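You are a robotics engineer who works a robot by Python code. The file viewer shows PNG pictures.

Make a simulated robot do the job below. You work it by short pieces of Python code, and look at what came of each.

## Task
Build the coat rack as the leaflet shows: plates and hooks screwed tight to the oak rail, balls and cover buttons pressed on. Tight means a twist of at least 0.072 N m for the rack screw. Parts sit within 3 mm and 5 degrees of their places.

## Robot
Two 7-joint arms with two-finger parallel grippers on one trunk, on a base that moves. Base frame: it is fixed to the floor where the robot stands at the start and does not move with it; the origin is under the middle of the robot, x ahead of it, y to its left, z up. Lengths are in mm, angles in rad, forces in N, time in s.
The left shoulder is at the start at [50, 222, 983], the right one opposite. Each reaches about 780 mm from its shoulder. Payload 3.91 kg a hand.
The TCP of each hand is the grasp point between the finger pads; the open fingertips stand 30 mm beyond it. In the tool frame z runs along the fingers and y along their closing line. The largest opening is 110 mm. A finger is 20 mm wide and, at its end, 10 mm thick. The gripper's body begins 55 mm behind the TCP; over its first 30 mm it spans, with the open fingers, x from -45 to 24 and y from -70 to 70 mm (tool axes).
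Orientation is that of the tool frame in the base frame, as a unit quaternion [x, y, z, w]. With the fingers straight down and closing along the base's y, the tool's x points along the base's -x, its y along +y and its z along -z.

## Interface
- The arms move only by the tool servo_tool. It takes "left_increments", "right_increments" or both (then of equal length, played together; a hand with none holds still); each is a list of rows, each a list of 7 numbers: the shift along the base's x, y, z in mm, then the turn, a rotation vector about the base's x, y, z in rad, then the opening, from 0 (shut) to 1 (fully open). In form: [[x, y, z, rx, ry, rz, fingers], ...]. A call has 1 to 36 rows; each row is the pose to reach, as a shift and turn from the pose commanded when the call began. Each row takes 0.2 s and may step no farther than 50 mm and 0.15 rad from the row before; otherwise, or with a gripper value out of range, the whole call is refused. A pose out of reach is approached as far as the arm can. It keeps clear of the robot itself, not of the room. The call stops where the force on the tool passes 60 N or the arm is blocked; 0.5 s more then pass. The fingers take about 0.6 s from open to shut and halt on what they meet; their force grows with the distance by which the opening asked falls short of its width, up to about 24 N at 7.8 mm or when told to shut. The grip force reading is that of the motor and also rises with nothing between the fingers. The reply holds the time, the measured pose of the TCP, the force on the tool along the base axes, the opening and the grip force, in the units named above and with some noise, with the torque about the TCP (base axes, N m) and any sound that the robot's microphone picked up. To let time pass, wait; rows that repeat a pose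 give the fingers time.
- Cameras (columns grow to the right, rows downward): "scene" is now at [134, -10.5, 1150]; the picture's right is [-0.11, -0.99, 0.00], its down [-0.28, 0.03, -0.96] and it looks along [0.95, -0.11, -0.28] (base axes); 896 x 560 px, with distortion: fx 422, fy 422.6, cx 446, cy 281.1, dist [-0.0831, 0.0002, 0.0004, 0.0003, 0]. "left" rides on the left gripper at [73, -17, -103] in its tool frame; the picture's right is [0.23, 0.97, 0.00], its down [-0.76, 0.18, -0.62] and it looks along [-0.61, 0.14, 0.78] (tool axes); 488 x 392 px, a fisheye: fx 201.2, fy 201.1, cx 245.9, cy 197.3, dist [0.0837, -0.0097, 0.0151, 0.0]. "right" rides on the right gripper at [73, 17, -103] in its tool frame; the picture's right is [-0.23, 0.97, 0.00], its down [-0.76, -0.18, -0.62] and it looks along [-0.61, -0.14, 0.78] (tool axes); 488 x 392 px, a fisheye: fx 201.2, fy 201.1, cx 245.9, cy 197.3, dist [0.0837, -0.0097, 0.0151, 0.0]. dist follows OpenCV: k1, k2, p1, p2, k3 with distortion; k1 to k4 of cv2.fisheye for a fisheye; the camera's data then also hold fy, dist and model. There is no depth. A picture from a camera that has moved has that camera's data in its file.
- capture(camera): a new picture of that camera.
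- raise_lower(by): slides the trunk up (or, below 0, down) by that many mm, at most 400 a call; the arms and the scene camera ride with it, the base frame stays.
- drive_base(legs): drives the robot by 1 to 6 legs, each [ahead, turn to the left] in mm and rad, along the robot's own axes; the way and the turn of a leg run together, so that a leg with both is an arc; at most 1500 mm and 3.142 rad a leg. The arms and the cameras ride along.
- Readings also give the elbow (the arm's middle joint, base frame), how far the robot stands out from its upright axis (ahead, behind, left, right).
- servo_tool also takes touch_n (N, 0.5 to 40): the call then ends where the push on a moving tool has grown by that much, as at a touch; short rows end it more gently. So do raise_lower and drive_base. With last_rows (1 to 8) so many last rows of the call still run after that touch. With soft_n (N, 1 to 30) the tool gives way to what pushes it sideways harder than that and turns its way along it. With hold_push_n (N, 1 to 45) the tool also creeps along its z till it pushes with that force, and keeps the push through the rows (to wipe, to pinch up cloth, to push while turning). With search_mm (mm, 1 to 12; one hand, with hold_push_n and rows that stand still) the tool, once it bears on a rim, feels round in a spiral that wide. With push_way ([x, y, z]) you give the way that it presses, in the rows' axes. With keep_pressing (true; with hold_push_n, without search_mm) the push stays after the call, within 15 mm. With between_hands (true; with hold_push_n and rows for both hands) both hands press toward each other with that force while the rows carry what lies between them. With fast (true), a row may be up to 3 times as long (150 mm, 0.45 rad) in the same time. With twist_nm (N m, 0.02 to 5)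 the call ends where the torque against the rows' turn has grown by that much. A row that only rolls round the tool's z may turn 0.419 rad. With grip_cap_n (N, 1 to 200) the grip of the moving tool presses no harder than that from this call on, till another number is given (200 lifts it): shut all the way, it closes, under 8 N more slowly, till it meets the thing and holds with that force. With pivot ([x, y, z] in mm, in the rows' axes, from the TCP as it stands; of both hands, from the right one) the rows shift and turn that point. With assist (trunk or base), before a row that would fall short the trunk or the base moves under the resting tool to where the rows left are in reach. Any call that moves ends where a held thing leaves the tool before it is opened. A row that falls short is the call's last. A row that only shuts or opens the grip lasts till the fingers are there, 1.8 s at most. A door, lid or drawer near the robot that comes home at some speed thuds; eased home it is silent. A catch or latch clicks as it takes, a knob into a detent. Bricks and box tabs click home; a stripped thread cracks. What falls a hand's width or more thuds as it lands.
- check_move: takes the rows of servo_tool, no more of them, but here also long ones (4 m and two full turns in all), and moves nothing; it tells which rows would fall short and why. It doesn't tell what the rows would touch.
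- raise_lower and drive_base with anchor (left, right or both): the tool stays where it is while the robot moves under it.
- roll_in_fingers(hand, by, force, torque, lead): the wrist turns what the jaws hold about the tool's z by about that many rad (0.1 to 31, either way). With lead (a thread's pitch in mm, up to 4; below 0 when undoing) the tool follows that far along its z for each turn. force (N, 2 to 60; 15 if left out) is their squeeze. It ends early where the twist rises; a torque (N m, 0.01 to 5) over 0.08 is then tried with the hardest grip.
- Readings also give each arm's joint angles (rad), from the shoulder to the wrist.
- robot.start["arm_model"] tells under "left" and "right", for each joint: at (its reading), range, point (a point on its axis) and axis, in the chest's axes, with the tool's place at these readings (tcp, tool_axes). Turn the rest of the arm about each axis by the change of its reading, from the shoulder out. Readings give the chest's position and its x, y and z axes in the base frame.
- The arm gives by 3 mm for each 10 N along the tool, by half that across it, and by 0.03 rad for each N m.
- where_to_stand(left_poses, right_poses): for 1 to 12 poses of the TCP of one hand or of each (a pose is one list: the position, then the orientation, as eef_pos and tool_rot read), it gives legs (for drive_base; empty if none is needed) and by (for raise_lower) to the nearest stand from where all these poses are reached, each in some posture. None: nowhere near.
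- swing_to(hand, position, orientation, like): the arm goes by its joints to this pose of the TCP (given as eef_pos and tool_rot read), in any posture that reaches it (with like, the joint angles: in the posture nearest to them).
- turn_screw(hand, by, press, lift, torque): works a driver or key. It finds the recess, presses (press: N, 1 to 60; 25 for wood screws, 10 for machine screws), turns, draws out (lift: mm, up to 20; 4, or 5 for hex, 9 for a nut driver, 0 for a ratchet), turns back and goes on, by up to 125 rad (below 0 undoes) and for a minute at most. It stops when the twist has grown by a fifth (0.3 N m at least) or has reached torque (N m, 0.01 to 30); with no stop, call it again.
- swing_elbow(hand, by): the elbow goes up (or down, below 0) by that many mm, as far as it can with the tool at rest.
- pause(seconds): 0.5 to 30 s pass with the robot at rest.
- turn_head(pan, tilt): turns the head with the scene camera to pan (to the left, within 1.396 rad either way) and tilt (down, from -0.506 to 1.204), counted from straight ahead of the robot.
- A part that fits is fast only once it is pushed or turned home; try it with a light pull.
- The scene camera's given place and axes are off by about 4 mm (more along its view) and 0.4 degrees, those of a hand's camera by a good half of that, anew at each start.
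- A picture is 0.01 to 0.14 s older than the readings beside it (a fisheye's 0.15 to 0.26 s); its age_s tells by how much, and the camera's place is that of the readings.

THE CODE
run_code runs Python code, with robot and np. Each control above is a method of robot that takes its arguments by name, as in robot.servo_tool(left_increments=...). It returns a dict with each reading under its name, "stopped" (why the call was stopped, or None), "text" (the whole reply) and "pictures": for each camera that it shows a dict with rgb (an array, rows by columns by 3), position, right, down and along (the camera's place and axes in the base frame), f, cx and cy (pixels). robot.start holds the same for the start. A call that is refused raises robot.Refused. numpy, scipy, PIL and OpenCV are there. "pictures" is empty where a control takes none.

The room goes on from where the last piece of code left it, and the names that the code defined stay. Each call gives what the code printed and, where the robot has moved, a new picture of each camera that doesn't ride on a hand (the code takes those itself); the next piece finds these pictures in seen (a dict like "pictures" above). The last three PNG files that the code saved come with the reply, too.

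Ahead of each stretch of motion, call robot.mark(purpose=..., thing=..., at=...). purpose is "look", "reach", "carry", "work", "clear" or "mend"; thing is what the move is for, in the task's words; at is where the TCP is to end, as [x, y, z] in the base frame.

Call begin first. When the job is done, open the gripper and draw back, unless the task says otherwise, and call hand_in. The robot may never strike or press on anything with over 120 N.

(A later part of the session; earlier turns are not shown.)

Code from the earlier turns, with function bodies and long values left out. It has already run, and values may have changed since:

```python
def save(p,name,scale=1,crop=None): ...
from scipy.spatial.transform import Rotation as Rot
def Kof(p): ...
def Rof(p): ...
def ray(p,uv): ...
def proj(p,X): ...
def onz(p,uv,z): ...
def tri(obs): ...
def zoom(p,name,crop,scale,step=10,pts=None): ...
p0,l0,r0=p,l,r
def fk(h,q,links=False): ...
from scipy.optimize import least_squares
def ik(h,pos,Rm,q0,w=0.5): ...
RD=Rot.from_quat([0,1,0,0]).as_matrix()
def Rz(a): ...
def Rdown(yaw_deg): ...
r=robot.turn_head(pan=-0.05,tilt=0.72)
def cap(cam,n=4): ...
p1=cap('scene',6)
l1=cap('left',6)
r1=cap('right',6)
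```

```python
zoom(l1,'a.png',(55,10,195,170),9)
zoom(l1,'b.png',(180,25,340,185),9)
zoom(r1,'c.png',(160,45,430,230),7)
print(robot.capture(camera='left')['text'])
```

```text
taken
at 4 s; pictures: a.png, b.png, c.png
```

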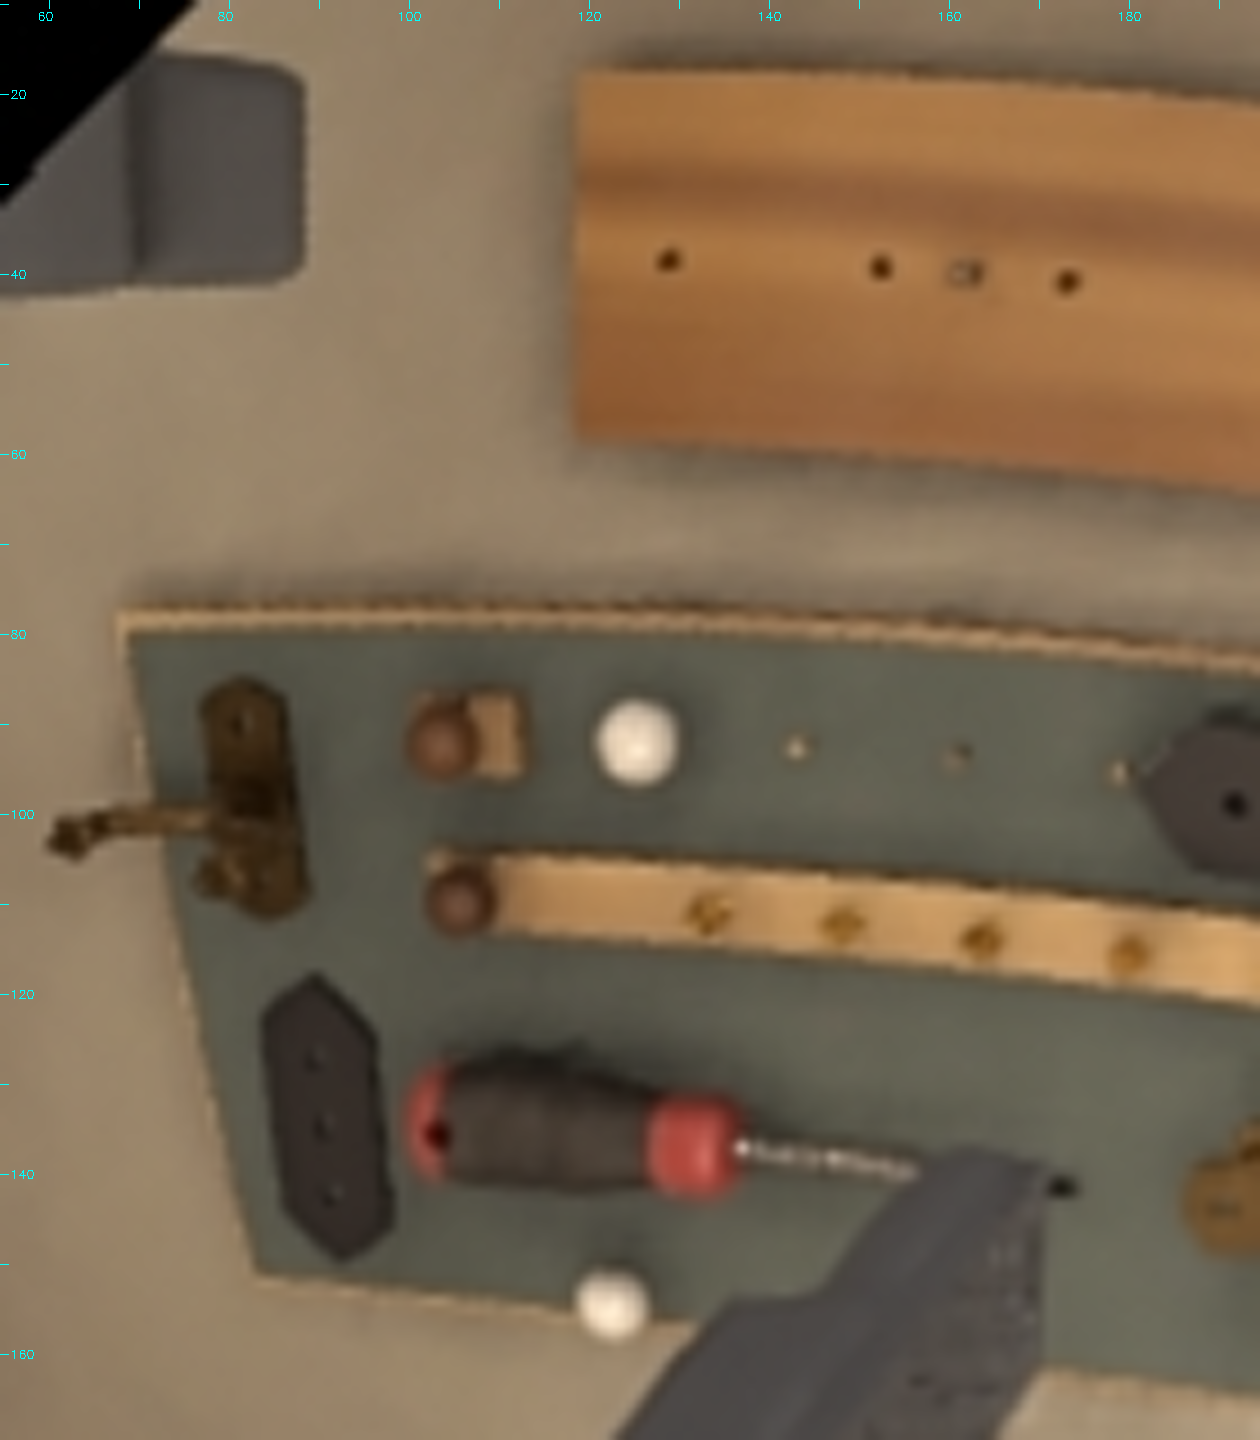

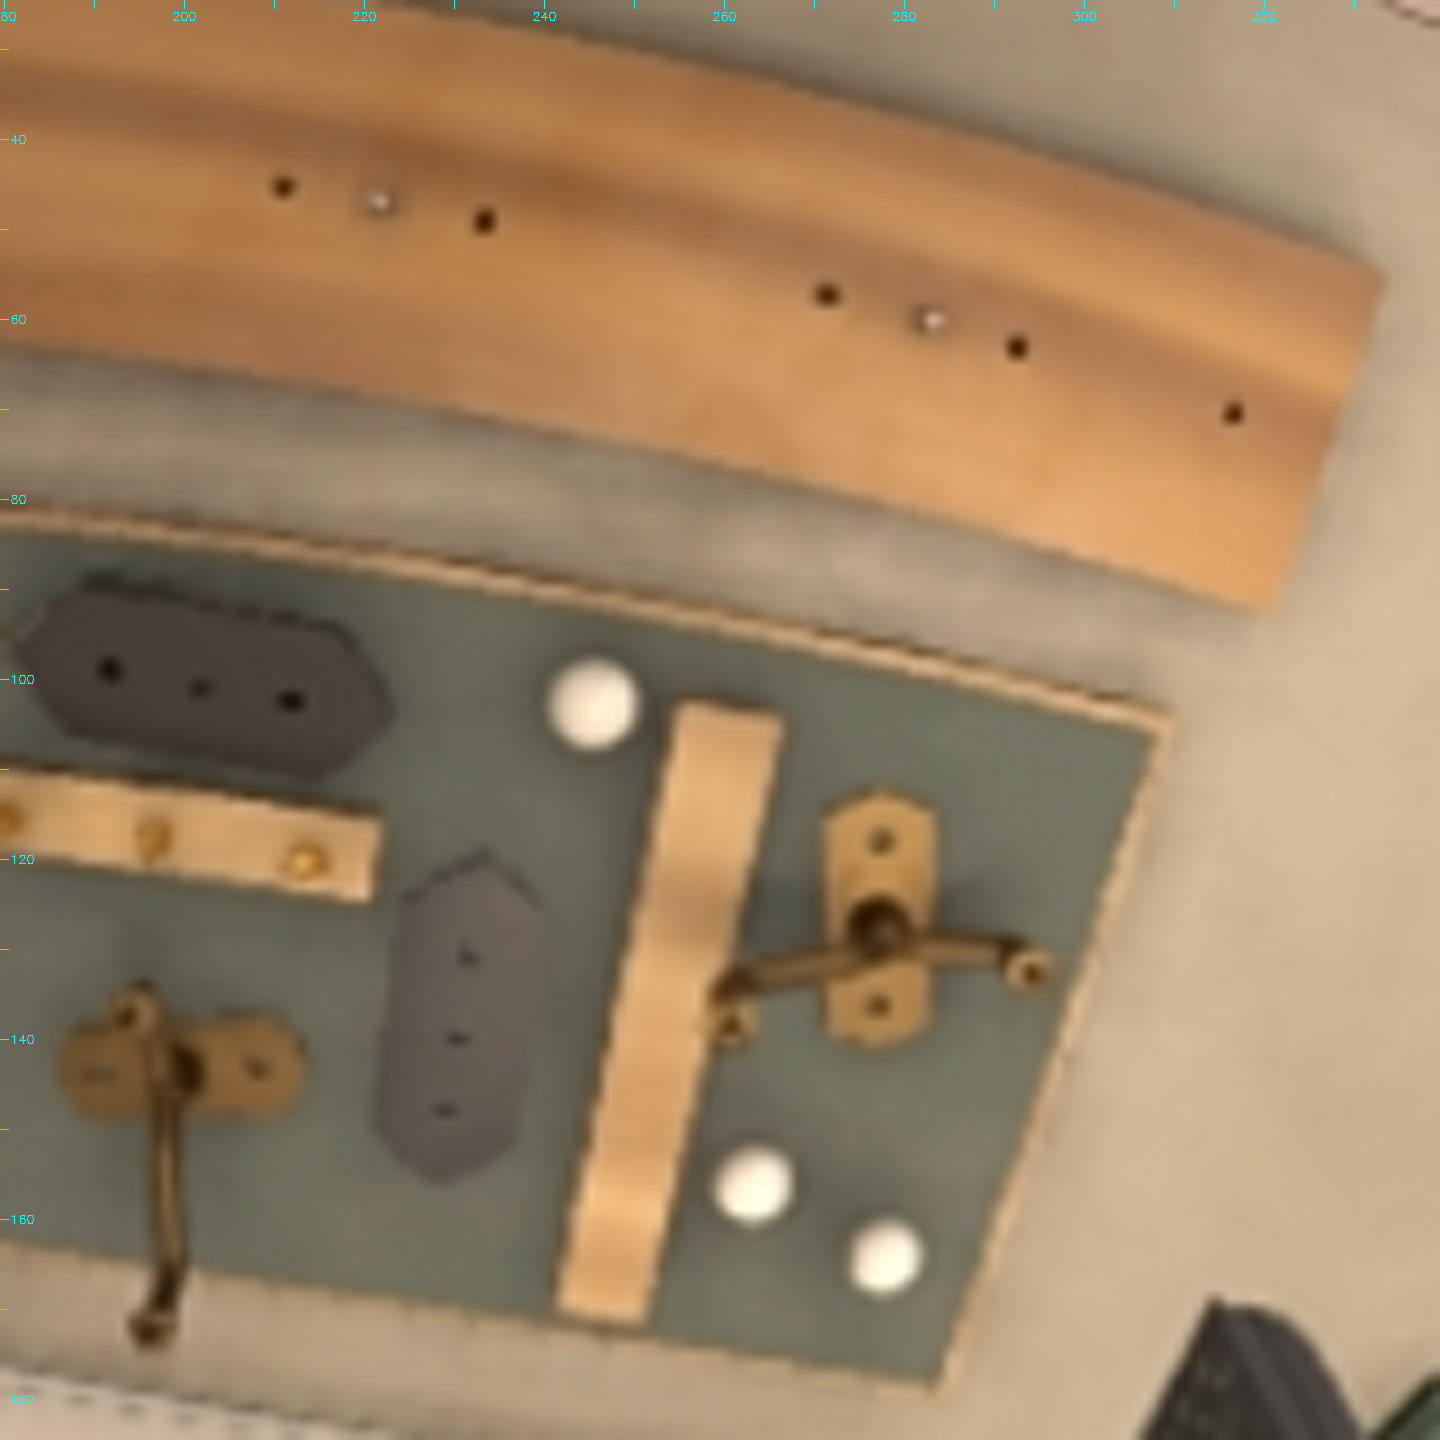

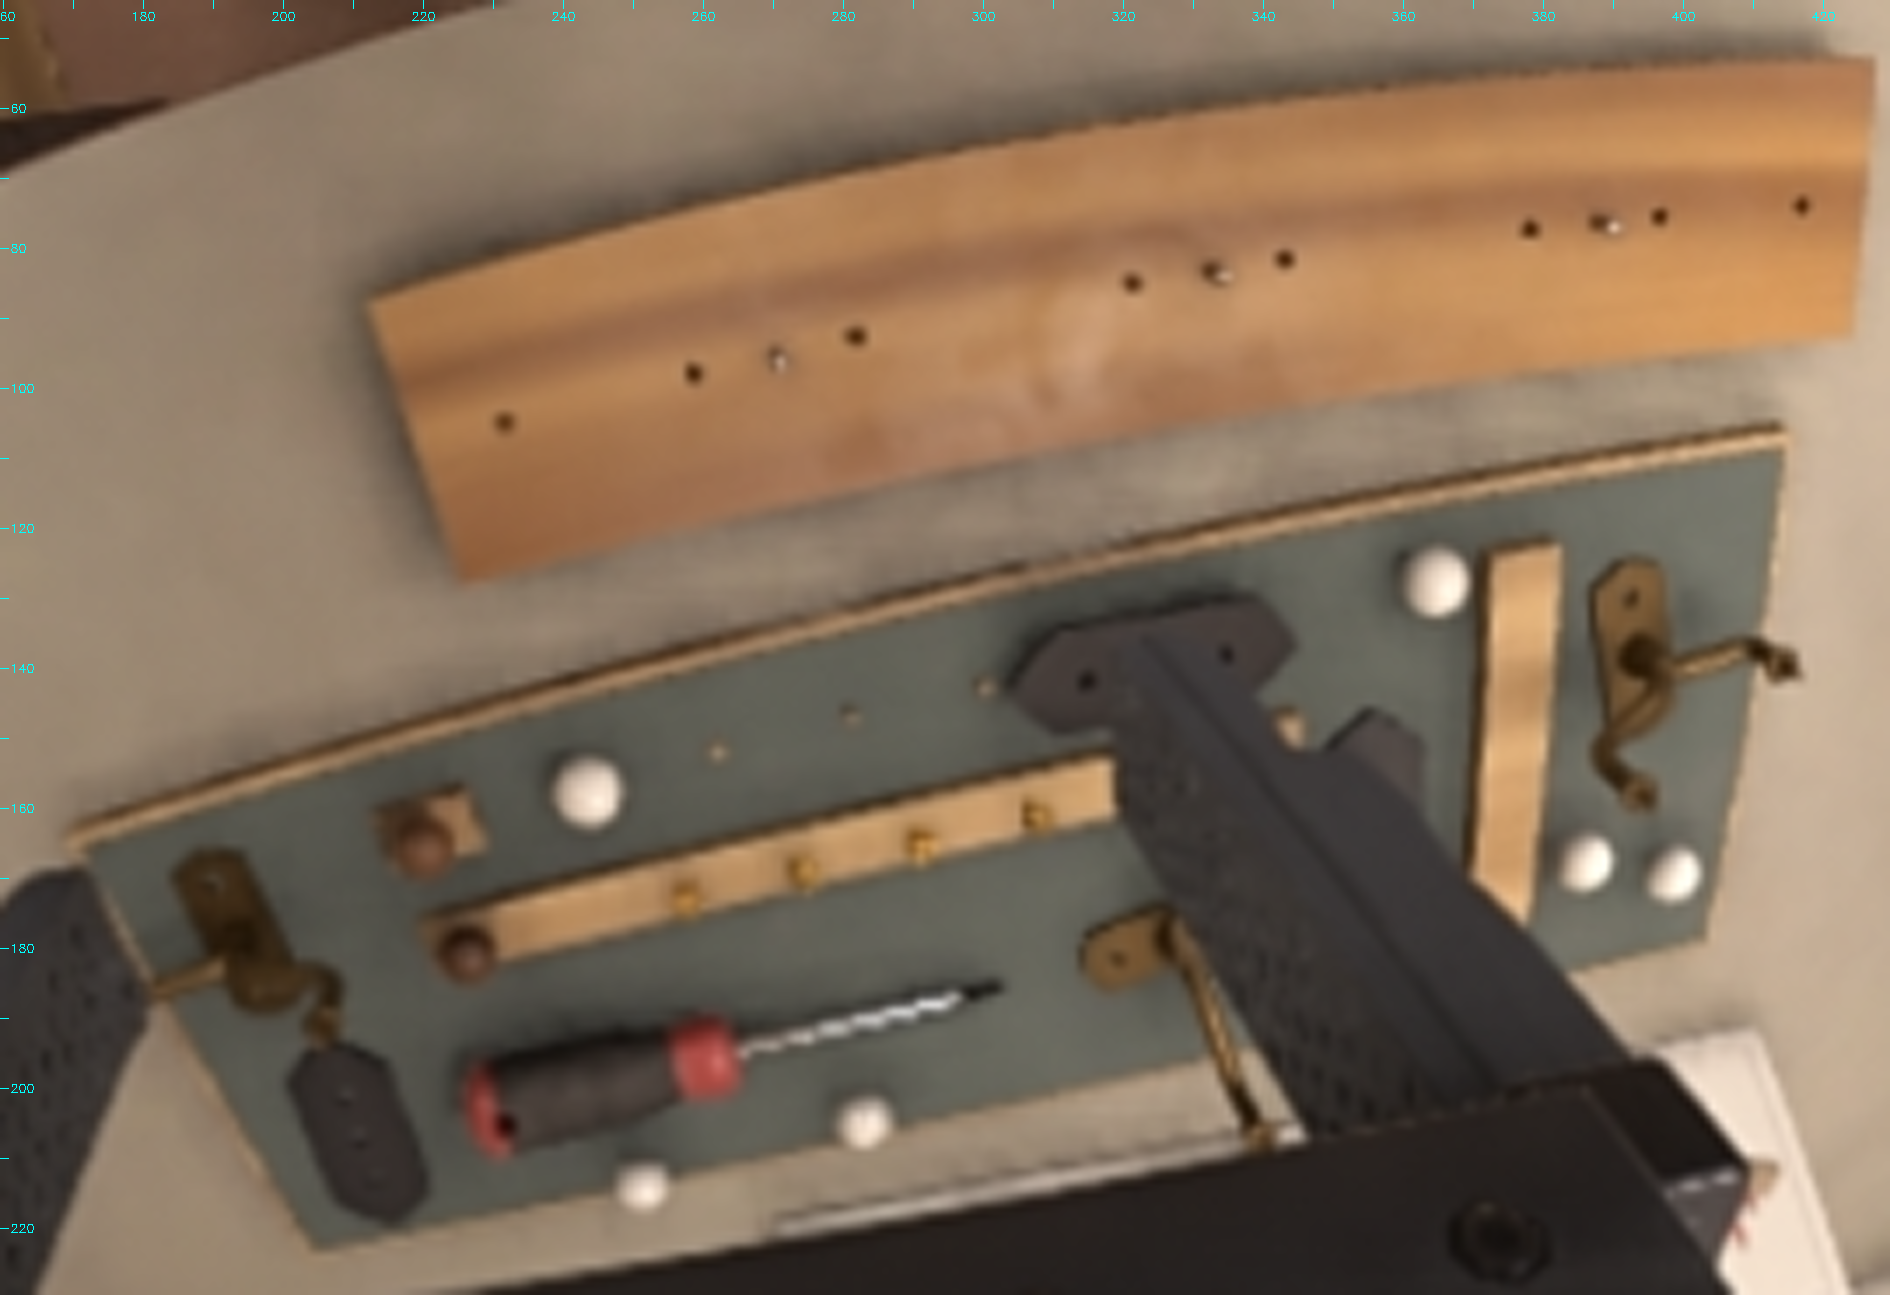

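```python
def gray(p): return p['rgb'].astype(float)@[.3,.5,.2]
def blob(p,uv,r=3.5,dark=True,it=4):
    g=gray(p);u,v=uv;H,W=g.shape
    for _ in range(it):
        R=int(r+3);u0,v0=int(round(u)),int(round(v))
        ys,xs=np.mgrid[max(v0-R,0):min(v0+R+1,H),max(u0-R,0):min(u0+R+1,W)];d=np.hypot(xs-u,ys-v);pg=g[ys,xs]
        bg=np.median(pg[(d>r)&(d<r+2)]);w=(bg-pg) if dark else (pg-bg)
        w=np.where(d<=r,w,0);w=np.clip(w-0.25*w.max(),0,None)
        u,v=(w*xs).sum()/w.sum(),(w*ys).sum()/w.sum()
    return np.array([u,v])
views={'p0':('scene',p0),'l0':('left',l0),'p1':('scene',p1),'l1':('left',l1),'r1':('right',r1)}
obs=[]
def add(vn,d,ref=None,sig=0.5):
    for k,uv in d.items():
        if ref: uv=blob(views[vn][1],uv,ref)
        obs.append((vn,k,np.array(uv,float),sig))
H=['eL','h1','h2','h3','h4','h5','h6','eR']
add('p0',dict(zip(H,[(250.2,406.5),(286,404.3),(315.8,402.6),(367.3,399),(396.3,397),(446,393.2),(474,391),(506,388.2)])),3,.3)
add('l0',dict(zip(H,[(264.8,207),(247.5,204),(232.3,201.8),(206,197.6),(190.7,195),(165,191)])),2.2,.4)
add('p1',dict(zip(H,[(171,415),(231.5,413),(284,410.5),(376.5,405),(429.5,402),(519.5,395),(570,391),(628,386)])),5,.2)
add('l1',dict(zip(H,[(316.5,70.5),(292.5,63),(271.5,57.3),(233.4,49),(211,45.3),(173,41),(152.4,39.3),(129,38.5)])),2.6,.25)
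add('r1',dict(zip(H,[(417,74),(396.5,75.5),(378,77.3),(343,81.5),(321.3,85),(281.7,92.5),(258.7,98),(231.5,105)])),2.6,.25)
add('p1',{'A1':(357,276),'A2':(358,264),'A3':(359,252.5),'B1':(404.5,305.5),'B2':(425.7,304.5),'B3':(447,303.5),'C1':(653.7,240.2),'C2':(647.5,230.4),'C3':(641.6,221.2),'HL1':(263.7,312.3),'HM1':(401,251.3),'HM2':(435.6,244.7),'HR1':(699,290),'HR2':(680,265.5)},3.5,.3)
add('l1',{'A1':(231.6,131),'A2':(230.4,140),'A3':(229,148),'B1':(211.8,102.4),'B2':(201.8,101),'B3':(191.7,99),'C1':(89.3,127.5),'C2':(90.3,135),'C3':(91.3,142.5),'HL1':(277.4,118),'HL2':(277.2,136.3),'HM1':(208.2,143.3),'HM2':(190.5,143.8),'HR1':(81.4,90)},None,.5)
add('r1',{'B1':(334.8,138),'B3':(315,141.8),'C1':(209,201),'C2':(211,207.3),'HL1':(392.6,130),'HM2':(319.4,181.5),'HR1':(190,170.5)},None,.5)
add('p1',{'b1':(258,246.5),'b2':(289,251.8),'b3':(334.4,318),'b4':(507,218.3),'b5':(567.5,212),'b6':(592,294.8),'t1':(640.2,285),'t2':(624,260.8),'s1':(394.3,275.3),'s2':(428.9,273),'s3':(463.3,270.5),'s4':(497.2,268.3),'s5':(530.4,266.2),'s6':(563,264.2),'dtip':(468,242),'dneck':(545.5,235),'HLs':(221.6,279.3),'HLt':(288.6,242.6),'HMt':(407.6,185.6),'HMs':(424,237.8),'HRt':(675.8,233.6),'HRs':(726.5,251.2),'rc1':(123.3,463.3),'rc2':(675.5,426.5),'rc3':(636,347.5),'rc4':(161.5,376.5),'tc1':(190,353.5),'tc2':(745,309.5)},None,.5)
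add('l1',{'b1':(278,164.2),'b2':(263.3,156.2),'b3':(245.5,102.7),'b5':(122.7,154.5),'b6':(125.3,92),'t1':(103.6,92),'t2':(105.6,109.7),'s1':(213.4,120.3),'s2':(196.6,117.8),'s3':(180,115.7),'s4':(163.6,114),'s5':(148.2,112.4),'s6':(133.2,111.3),'dtip':(174.4,141.6),'dneck':(136.3,137),'HLs':(293.6,132.2),'HLt':(260.7,138),'HMt':(196.4,171.6),'HMs':(194.3,136.7),'HRt':(78.7,107),'HRs':(62.6,102.3),'rc1':(333.5,54.7),'rc2':(118.6,17.2),'rc3':(118.2,58.4),'rc4':(320.5,93),'tc1':(310,104),'tc2':(67.5,77.5)},None,.5)
add('r1',{'b1':(398.7,169.4),'b2':(386.2,167.7),'b3':(364.7,127.6),'b4':(283.2,205),'b5':(251.3,214.2),'b6':(243.6,157.8),'t1':(220,165.5),'t2':(226.2,180.8),'s3':(307.6,161),'s4':(291,165.3),'s5':(274.2,169),'s6':(257.6,173),'dtip':(302.8,185.4),'dneck':(265,195),'HLs':(413.6,139.3),'HLt':(393.4,157.6),'HRt':(205.5,190.4),'rc1':(427.3,52.7),'rc2':(211.8,87.7),'rc3':(225.4,128),'rc4':(424,92.7),'tc1':(414.8,105.3),'tc2':(168.7,164.2)},None,.5)
def corr(p,m,e=np.zeros(6)):
    R=Rof(p);U,_,Vt=np.linalg.svd(R);R=U@Vt
    q=dict(p);q['position']=np.array(p['position'])+R@m[:3]+e[:3]
    R=Rot.from_rotvec(e[3:]/1000).as_matrix()@R@Rot.from_rotvec(m[3:]/1000).as_matrix();q['right'],q['down'],q['along']=R.T;return q
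cams=['scene','left','right'];M={c:np.zeros(6) for c in cams};P={};E={}
vsig={'p0':(1.5,2),'l0':(1.5,2)}
def bundle(extra=None,verbose=True):
    global M,P,E
    vs=list(views);cnt={}
    for vn,k,uv,s in obs: cnt.setdefault(k,[]).append((views[vn][1],uv))
    ks=[k for k in cnt if len(cnt[k])>1]
    X0=np.array([P[k] if k in P else tri(cnt[k])[0] for k in ks]);ki={k:i for i,k in enumerate(ks)}
    by={vn:[o for o in obs if o[0]==vn and o[1] in ki] for vn in vs}
    ar={vn:(np.array([ki[o[1]] for o in by[vn]]),np.array([o[2] for o in by[vn]]),np.array([o[3] for o in by[vn]])) for vn in vs if by[vn]}
    def un(x): return x[:18].reshape(3,6),x[18:18+6*len(vs)].reshape(-1,6),x[18+6*len(vs):].reshape(-1,3)
    def f(x):
        m,e,X=un(x);r=[]
        for i,vn in enumerate(vs):
            c,p=views[vn];st,sr=vsig.get(vn,(.4,.8));r.append(e[i]/([st]*3+[sr]*3))
            if vn in ar:
                idx,uv,s=ar[vn];r.append(((proj(corr(p,m[cams.index(c)],e[i]),X[idx])-uv)/s[:,None]).ravel())
        r.append((m/np.array([[2.5,2.5,4,5,5,5],[1.4,1.4,2,3,3,3],[1.4,1.4,2,3,3,3]])).ravel())
        if extra: r.append(np.array(extra({k:X[ki[k]] for k in ks})))
        return np.concatenate(r)
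    x0=np.r_[np.array([M[c] for c in cams]).ravel(),np.array([E.get(v,np.zeros(6)) for v in vs]).ravel(),X0.ravel()]
    s=least_squares(f,x0,loss='soft_l1',f_scale=2);m,e,X=un(s.x)
    M=dict(zip(cams,m));E=dict(zip(vs,e));P.update(dict(zip(ks,X)))
    if verbose:
        print('rms',np.sqrt(np.mean(s.fun**2)).round(2));[print(c,M[c]) for c in cams]
def CV(vn): c,p=views[vn];return corr(p,M[c],E.get(vn,np.zeros(6)))
def level(Q):
    z=np.array([Q[k][2] for k in H+['rc1','rc2','rc3','rc4']]);z2=np.array([Q[k][2] for k in['A1','A2','A3','C1','C2','C3']])
    return np.r_[(z-z.mean())/.1,(z2-z2.mean())/.1]
bundle(level)
for k,v in P.items(): print(k,v.round(1))
print(E)
```

```text
rms 0.41
scene [-1.12  0.65 -1.06  1.03  6.23  2.43]
left [ 0.52 -0.22 -1.22 -0.31  1.51 -2.04]
right [-0.52  0.94  1.78 -1.37 -0.64 -0.1 ]
eL [670.5 207.  818.3]
h1 [671.9 157.  818.3]
h2 [673.2 115.1 818.3]
h3 [675.3  42.  818.3]
h4 [676.5   0.  818.3]
h5 [678.8 -73.1 818.3]
h6 [ 680.  -115.2  818.3]
eR [ 681.6 -165.3  818.3]
A1 [840.9  74.5 812.9]
A2 [861.6  75.7 812.9]
A3 [882.6  76.8 812.9]
B1 [785.6  21.4 819.4]
B2 [787.5   0.5 817.9]
B3 [786.7 -20.5 819. ]
C1 [ 890.4 -282.3  812.9]
C2 [ 911.7 -283.1  812.9]
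C3 [ 932.9 -284.1  812.9]
HL1 [788.3 162.4 814. ]
HM1 [881.3  27.7 813.8]
HM2 [890.3 -13.  815.2]
HR1 [ 796.7 -292.2  814.8]
b1 [894.2 197.2 818.7]
b2 [882.4 157.6 818.1]
b3 [772.   88.4 819.4]
b4 [ 939.3 -105.4  817.9]
b5 [ 950.4 -187.7  818.4]
b6 [ 791.9 -169.5  818.9]
t1 [ 794.1 -219.6  827.9]
t2 [ 834.1 -217.6  827.7]
s1 [820.1  31.9 829.7]
s2 [821.6  -3.6 829.9]
s3 [823.2 -39.6 830. ]
s4 [825.7 -75.5 829.6]
s5 [ 827.3 -111.1  829.6]
s6 [ 829.6 -147.   829.1]
dtip [892.4 -51.5 816.2]
dneck [ 893.4 -143.7  823. ]
HLs [798.9 196.5 849.8]
HLt [819.1 129.5 875.7]
HMt [922.4  17.2 876.5]
HMs [855.8   0.2 850.2]
HRt [ 816.6 -252.   875.4]
HRs [ 818.5 -321.6  849.8]
rc1 [629.4 228.4 818.3]
rc2 [ 641.6 -190.3  818.3]
rc3 [ 721.6 -188.6  818.3]
rc4 [709.2 231.6 818.3]
tc1 [739.5 220.3 811.4]
tc2 [ 771.6 -336.1  807.8]
{'p0': array([-0.56,  0.31,  0.47, -0.02, -0.14,  0.24]), 'l0': array([ 1.14,  0.28,  1.15, -0.23, -1.6 ,  0.71]), 'p1': array([ 0.01,  0.01, -0.05, -0.06, -0.  , -0.18]), 'l1': array([-0.13,  0.01, -0.05,  0.04,  0.22,  0.06]), 'r1': array([ 0.09, -0.06, -0.01, -0.06, -0.08, -0.02])}
at 4 s; pictures: none, as the robot has not moved
```

```python
c=CV('p1')
A=onz(c,[(356.5,290.6),(374.7,281),(375.3,247.6),(360,241),(343.5,249.3),(339.5,283)],812.9);print(A-P['A2'])
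print('len',np.linalg.norm(A[0]-A[3]),'w',np.linalg.norm(A[1]-A[5]),np.linalg.norm(A[2]-A[4]))
zoom(p1,'a.png',(372,265,492,335),14)
zoom(l1,'b.png',(172,80,232,130),20)
print('strip',tri([(c,(380.5,290.3)),(CV('l1'),(222,115.6))]),tri([(c,(380.5,277.8)),(CV('l1'),(220.6,124.6))]))
print('bar',tri([(c,(289.3,324.3)),(CV('l1'),(266.6,104.3)),(CV('r1'),(382.4,122))]),tri([(c,(314.3,322.5)),(CV('l1'),(255,102.4)),(CV('r1'),(372,123.4))]))
print('pegs',[tri([(c,a),(CV('l1'),b),(CV('r1'),d)])[0] for a,b,d in [((476,307.3),(178.8,95.3),(300.3,142.8)),((515.5,303.8),(161,93.5),(281,146.8)),((553.8,300.8),(143,92.6),(262,152))]])
print('leaflet',tri([(c,(226,215.5)),(CV('p0'),(267,331))]),tri([(c,(526.5,204.5)),(CV('p0'),(461,322))]),tri([(c,(519.5,1.5)),(CV('p0'),(449.5,209))]))
```

```text
[[-44.4   -2.92  -0.04]
 [-30.05 -20.94  -0.04]
 [ 30.08 -17.2   -0.04]
 [ 44.48   2.32  -0.04]
 [ 28.81  20.19  -0.04]
 [-31.36  16.67  -0.04]]
len 89.03082176385459 w 37.62632537299473 37.40200297151925
strip (array([809.76,  46.77, 818.79]), [array([-0.2,  0.1]), array([-0.1,  0. ])]) (array([830.03,  47.75, 818.45]), [array([ 0.1, -0. ]), array([ 0., -0.])])
bar (array([764.79, 130.41, 819.82]), [array([-0.3,  0.3]), array([-0.3,  0. ]), array([0.1, 0.1])]) (array([766.59, 106.75, 818.56]), [array([0.1, 0.9]), array([-0.2, -0.2]), array([0.3, 0.5])])
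pegs [array([785.03, -49.7 , 814.4 ]), array([786.74, -89.53, 814.53]), array([ 789.83, -129.96,  814.39])]
leaflet (array([993.18, 275.27, 802.16]), [array([0.3, 0.2]), array([-0.1, -0.1])]) (array([ 995.87, -144.01,  803.18]), [array([-0.1,  0.1]), array([ 0.1, -0. ])]) (array([1122.48, -133.66, 1037.6 ]), [array([ 0., -0.]), array([-0.,  0.])])
at 4 s; pictures: a.png, b.png
```

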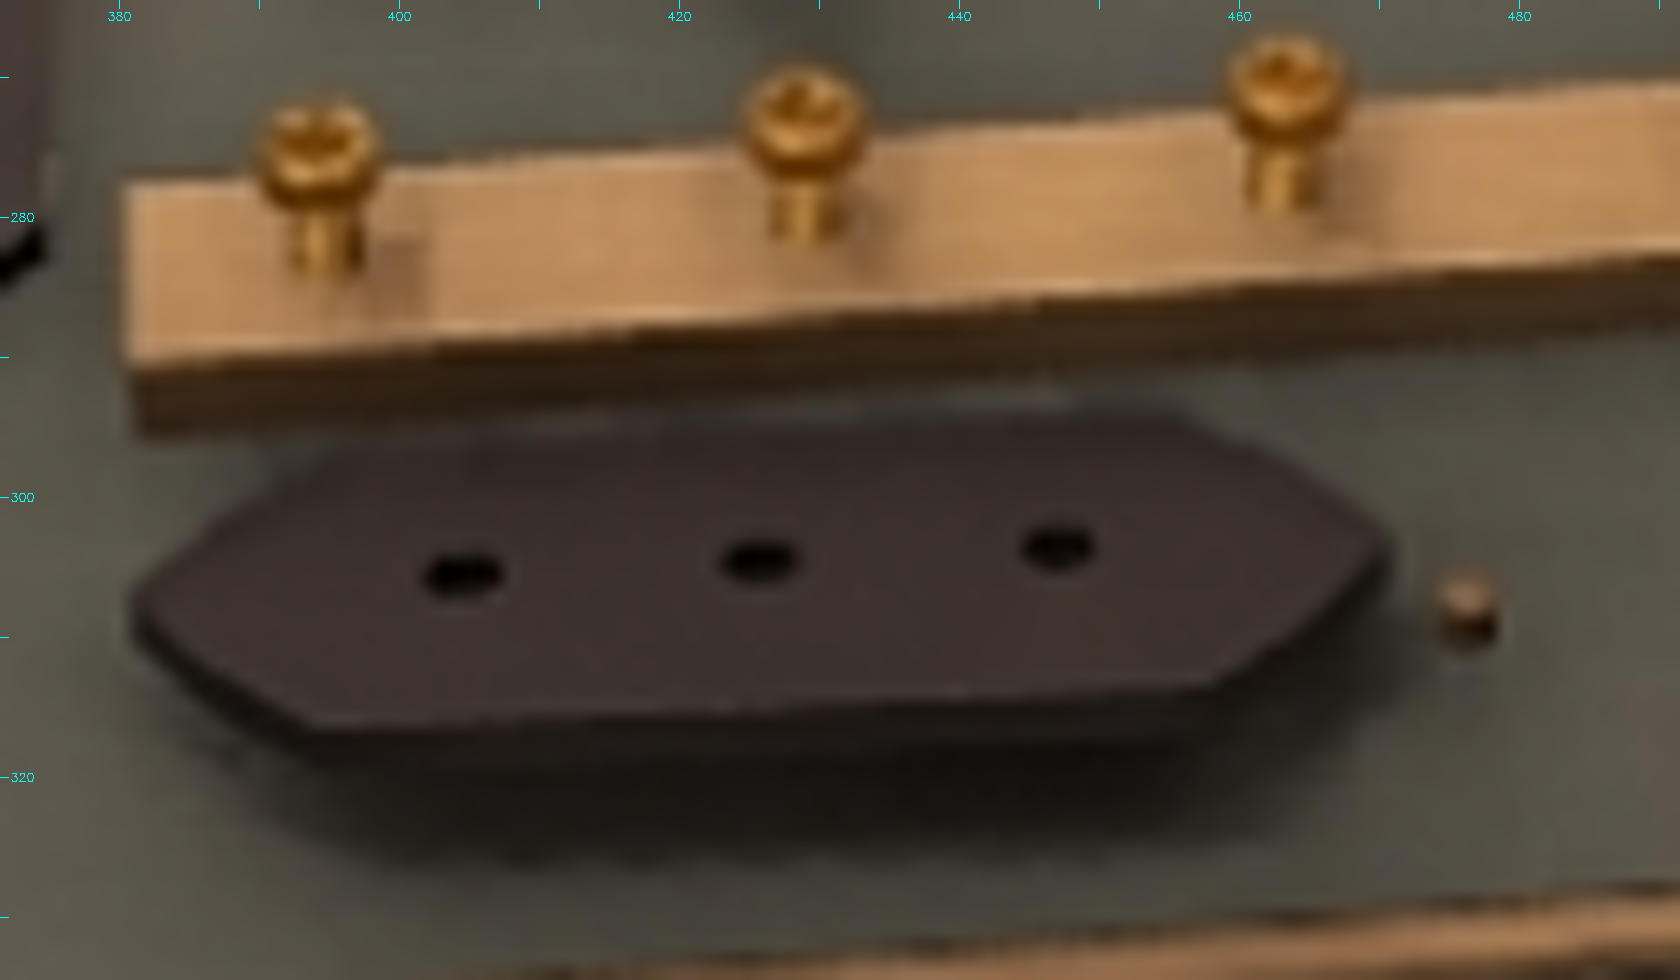

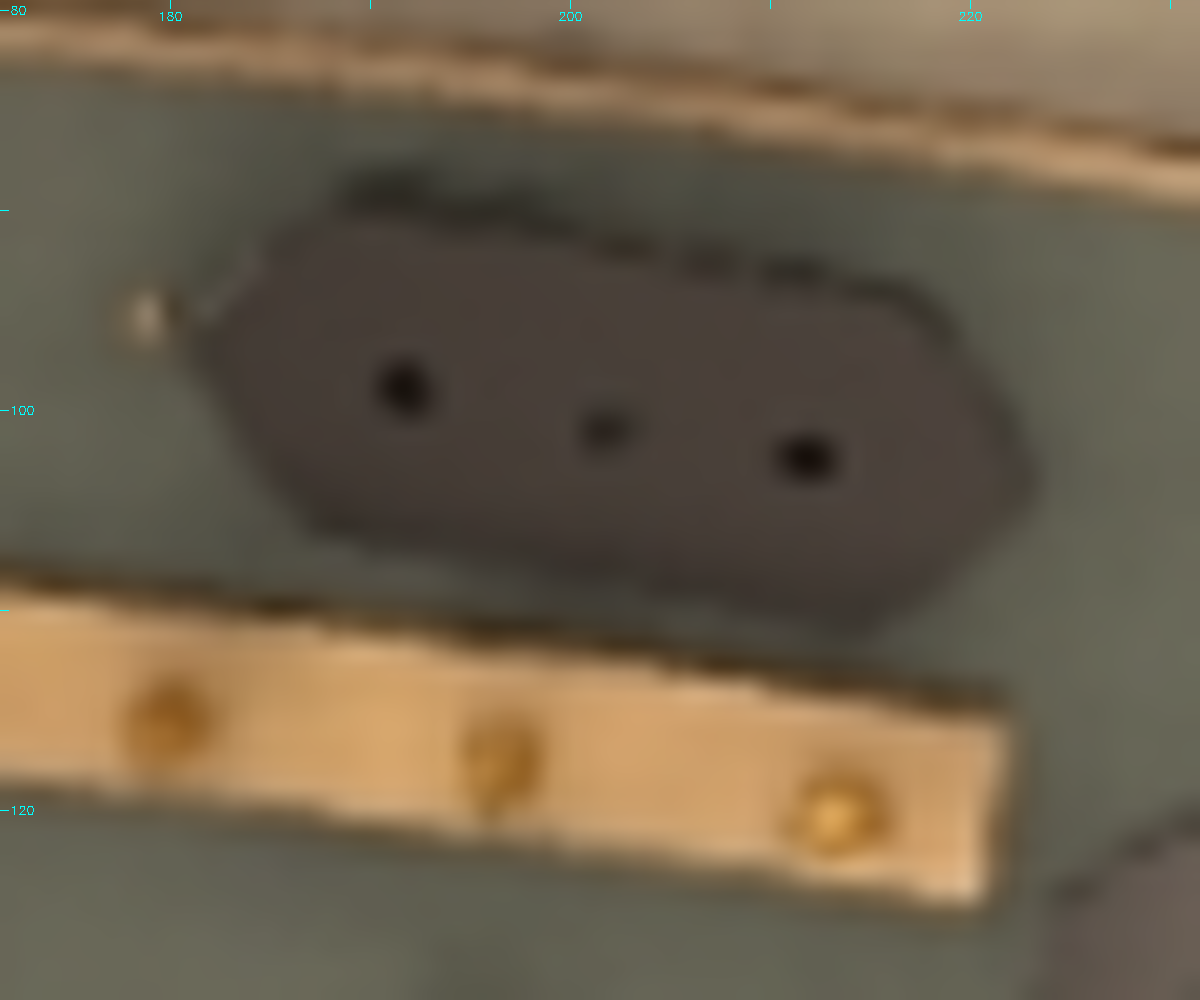

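```python
PL=np.array([[0,44.5,0],[-18.75,30,0],[-18.75,-30,0],[0,-44.5,0],[18.75,-30,0],[18.75,30,0],[0,21,0],[0,0,0],[0,-21,0]])
def z2p(crop,s,xy): return np.array(xy,float)/s+np.array(crop[:2])-.5
up=z2p((372,265),14,[(130,600),(305,728),(1215,685),(1392,535),(1180,405),(335,450),(462,574),(760,562),(1058,547)])
ul=z2p((172,80),20,[(1042,482),(915,290),(345,205),(195,340),(315,535),(865,640),(806,458),(604,429),(404,388)])
def f(x):
    X=Rot.from_rotvec(x[3:]).apply(PL)+x[:3]
    return np.r_[(proj(CV('p1'),X)-up).ravel(),(proj(CV('l1'),X)-ul).ravel()]
s=least_squares(f,[786,0,819,0,0,0]);print(s.x[:3],np.degrees(s.x[3:]),np.abs(s.fun).max());print(Rot.from_rotvec(s.x[3:]).apply(PL)+s.x[:3])
print(onz(c,z2p((372,265),14,[(135,437),(800,405),(1600,365)]),809.3))
print(onz(c,z2p((372,265),14,[(135,362),(800,322),(1600,262)]),818.5))
print('screw base',onz(c,z2p((372,265),14,[(325,268),(803,232),(1280,200)]),818.5))
print('head dia',np.linalg.norm(np.subtract(*onz(c,z2p((372,265),14,[(257,155),(380,155)]),829.7))),'shank',np.linalg.norm(np.subtract(*onz(c,z2p((372,265),14,[(290,245),(362,245)]),821))))
save(r1,'a.png',3)
```

```text
[785.68   0.51 819.57] [-0.9  12.61  0.22] 1.0189035865558935
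[[785.44  45.01 818.9 ]
 [767.22  30.47 823.21]
 [767.55 -29.52 824.12]
 [785.93 -43.98 820.24]
 [804.14 -29.44 815.93]
 [803.81  30.55 815.02]
 [785.57  21.51 819.25]
 [785.68   0.51 819.57]
 [785.8  -20.48 819.89]]
[[811.91  46.96 809.3 ]
 [812.9   -2.69 809.3 ]
 [814.23 -63.15 809.3 ]]
[[810.06  45.93 818.5 ]
 [811.95  -2.9  818.5 ]
 [815.58 -62.72 818.5 ]]
screw base [[819.77  32.37 818.5 ]
 [822.02  -3.36 818.5 ]
 [823.84 -39.43 818.5 ]]
head dia 9.041450156528432 shank 5.3610599364991325
at 4 s; pictures: a.png
```

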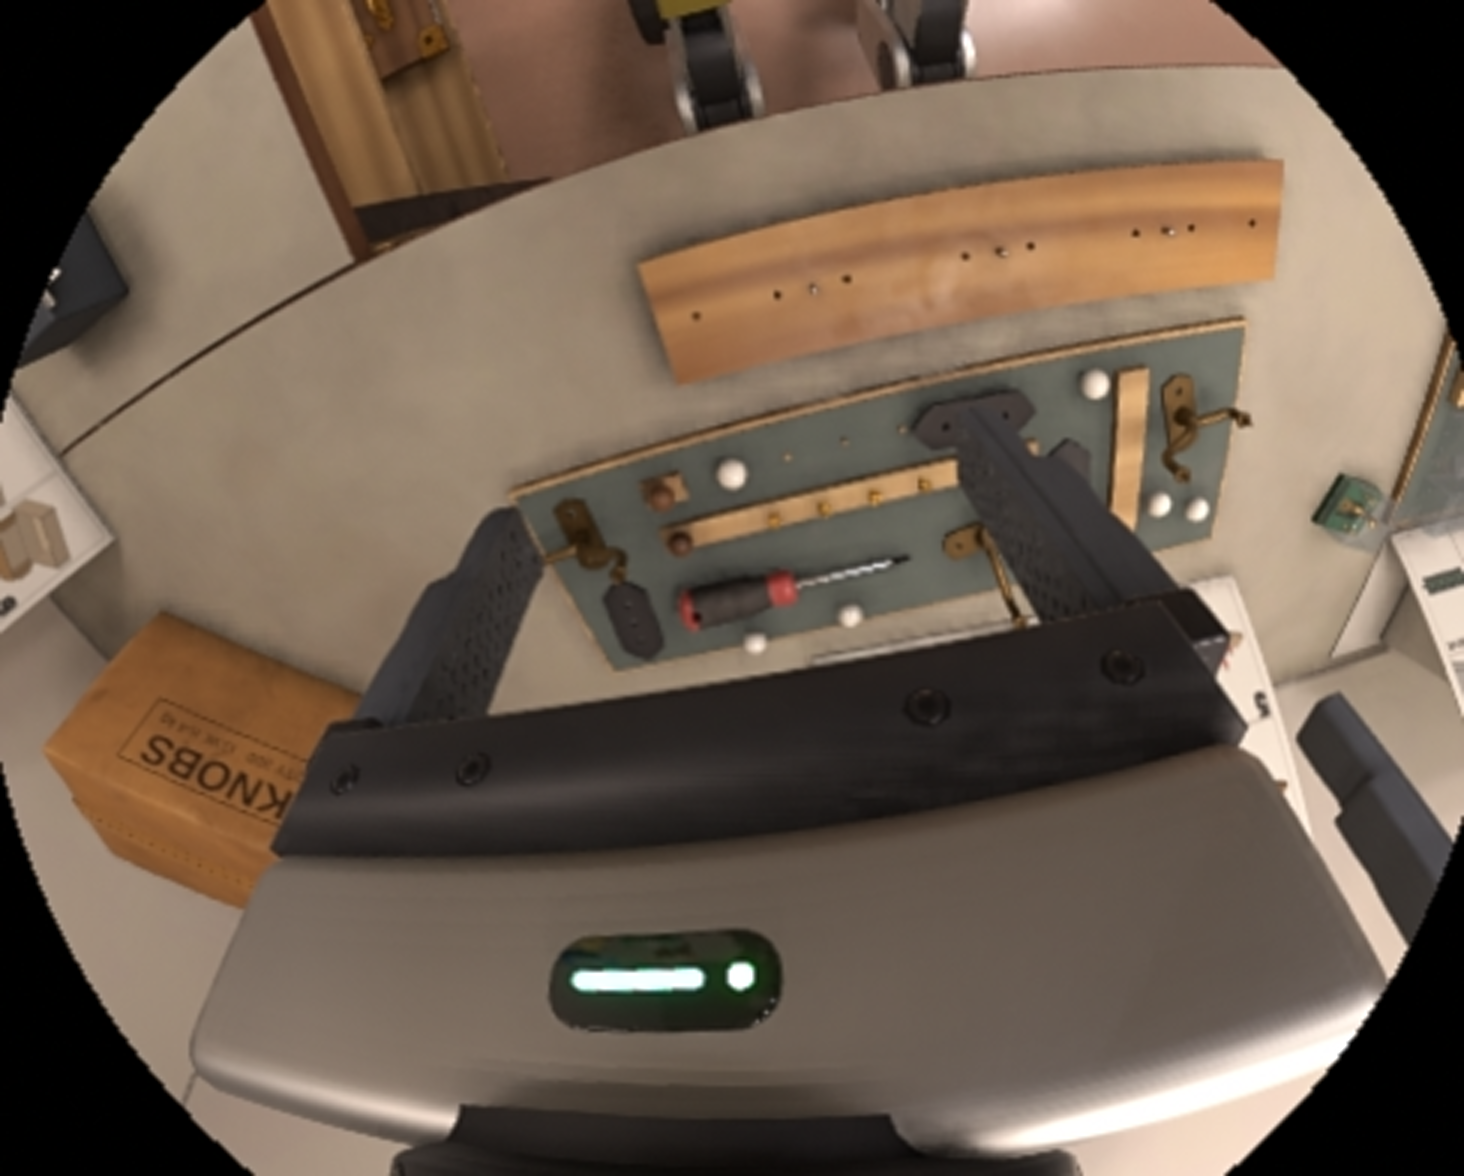

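```python
c0=CV('p0')
def toolpts(tcp,R,pts): return np.array(pts,float)@R.T+tcp
def fbox(w):
    o=[]
    for s in(1,-1):
        for z in(30,0,-30,-55):
            for x in(10,-10):
                for t in(0,10): o.append([x,s*(w/2+t),z])
    return np.array(o)
zoom(p0,'a.png',(505,100,850,380),4,pts=proj(c0,toolpts([312.7,-137.6,1088],RD,fbox(110))))
zoom(p0,'b.png',(85,40,375,260),5,pts=proj(c0,toolpts([395,85.4,1135.6],RD,fbox(110))))
CAMT={'left':(np.array([73,-17,-103.]),None),'right':(np.array([73,17,-103.]),None)}
for h,pp,rd in(('left',l0,robot.start),('right',r0,robot.start)):
    Rt=Rot.from_quat(rd[h+'_tool_rot']).as_matrix();print(h,Rt.T@(pp['position']-rd[h+'_eef_pos']));print((Rt.T@Rof(pp)).round(4).tolist())
```

```text
left [  74.13  -17.25 -100.97]
[[0.2267, -0.7616, -0.6073], [0.974, 0.1764, 0.1423], [-0.0012, -0.6237, 0.7816]]
right [  73.94   18.46 -101.76]
[[-0.2224, -0.7627, -0.6073], [0.9749, -0.1721, -0.1406], [0.0026, -0.6233, 0.7819]]
at 4 s; pictures: a.png, b.png
```

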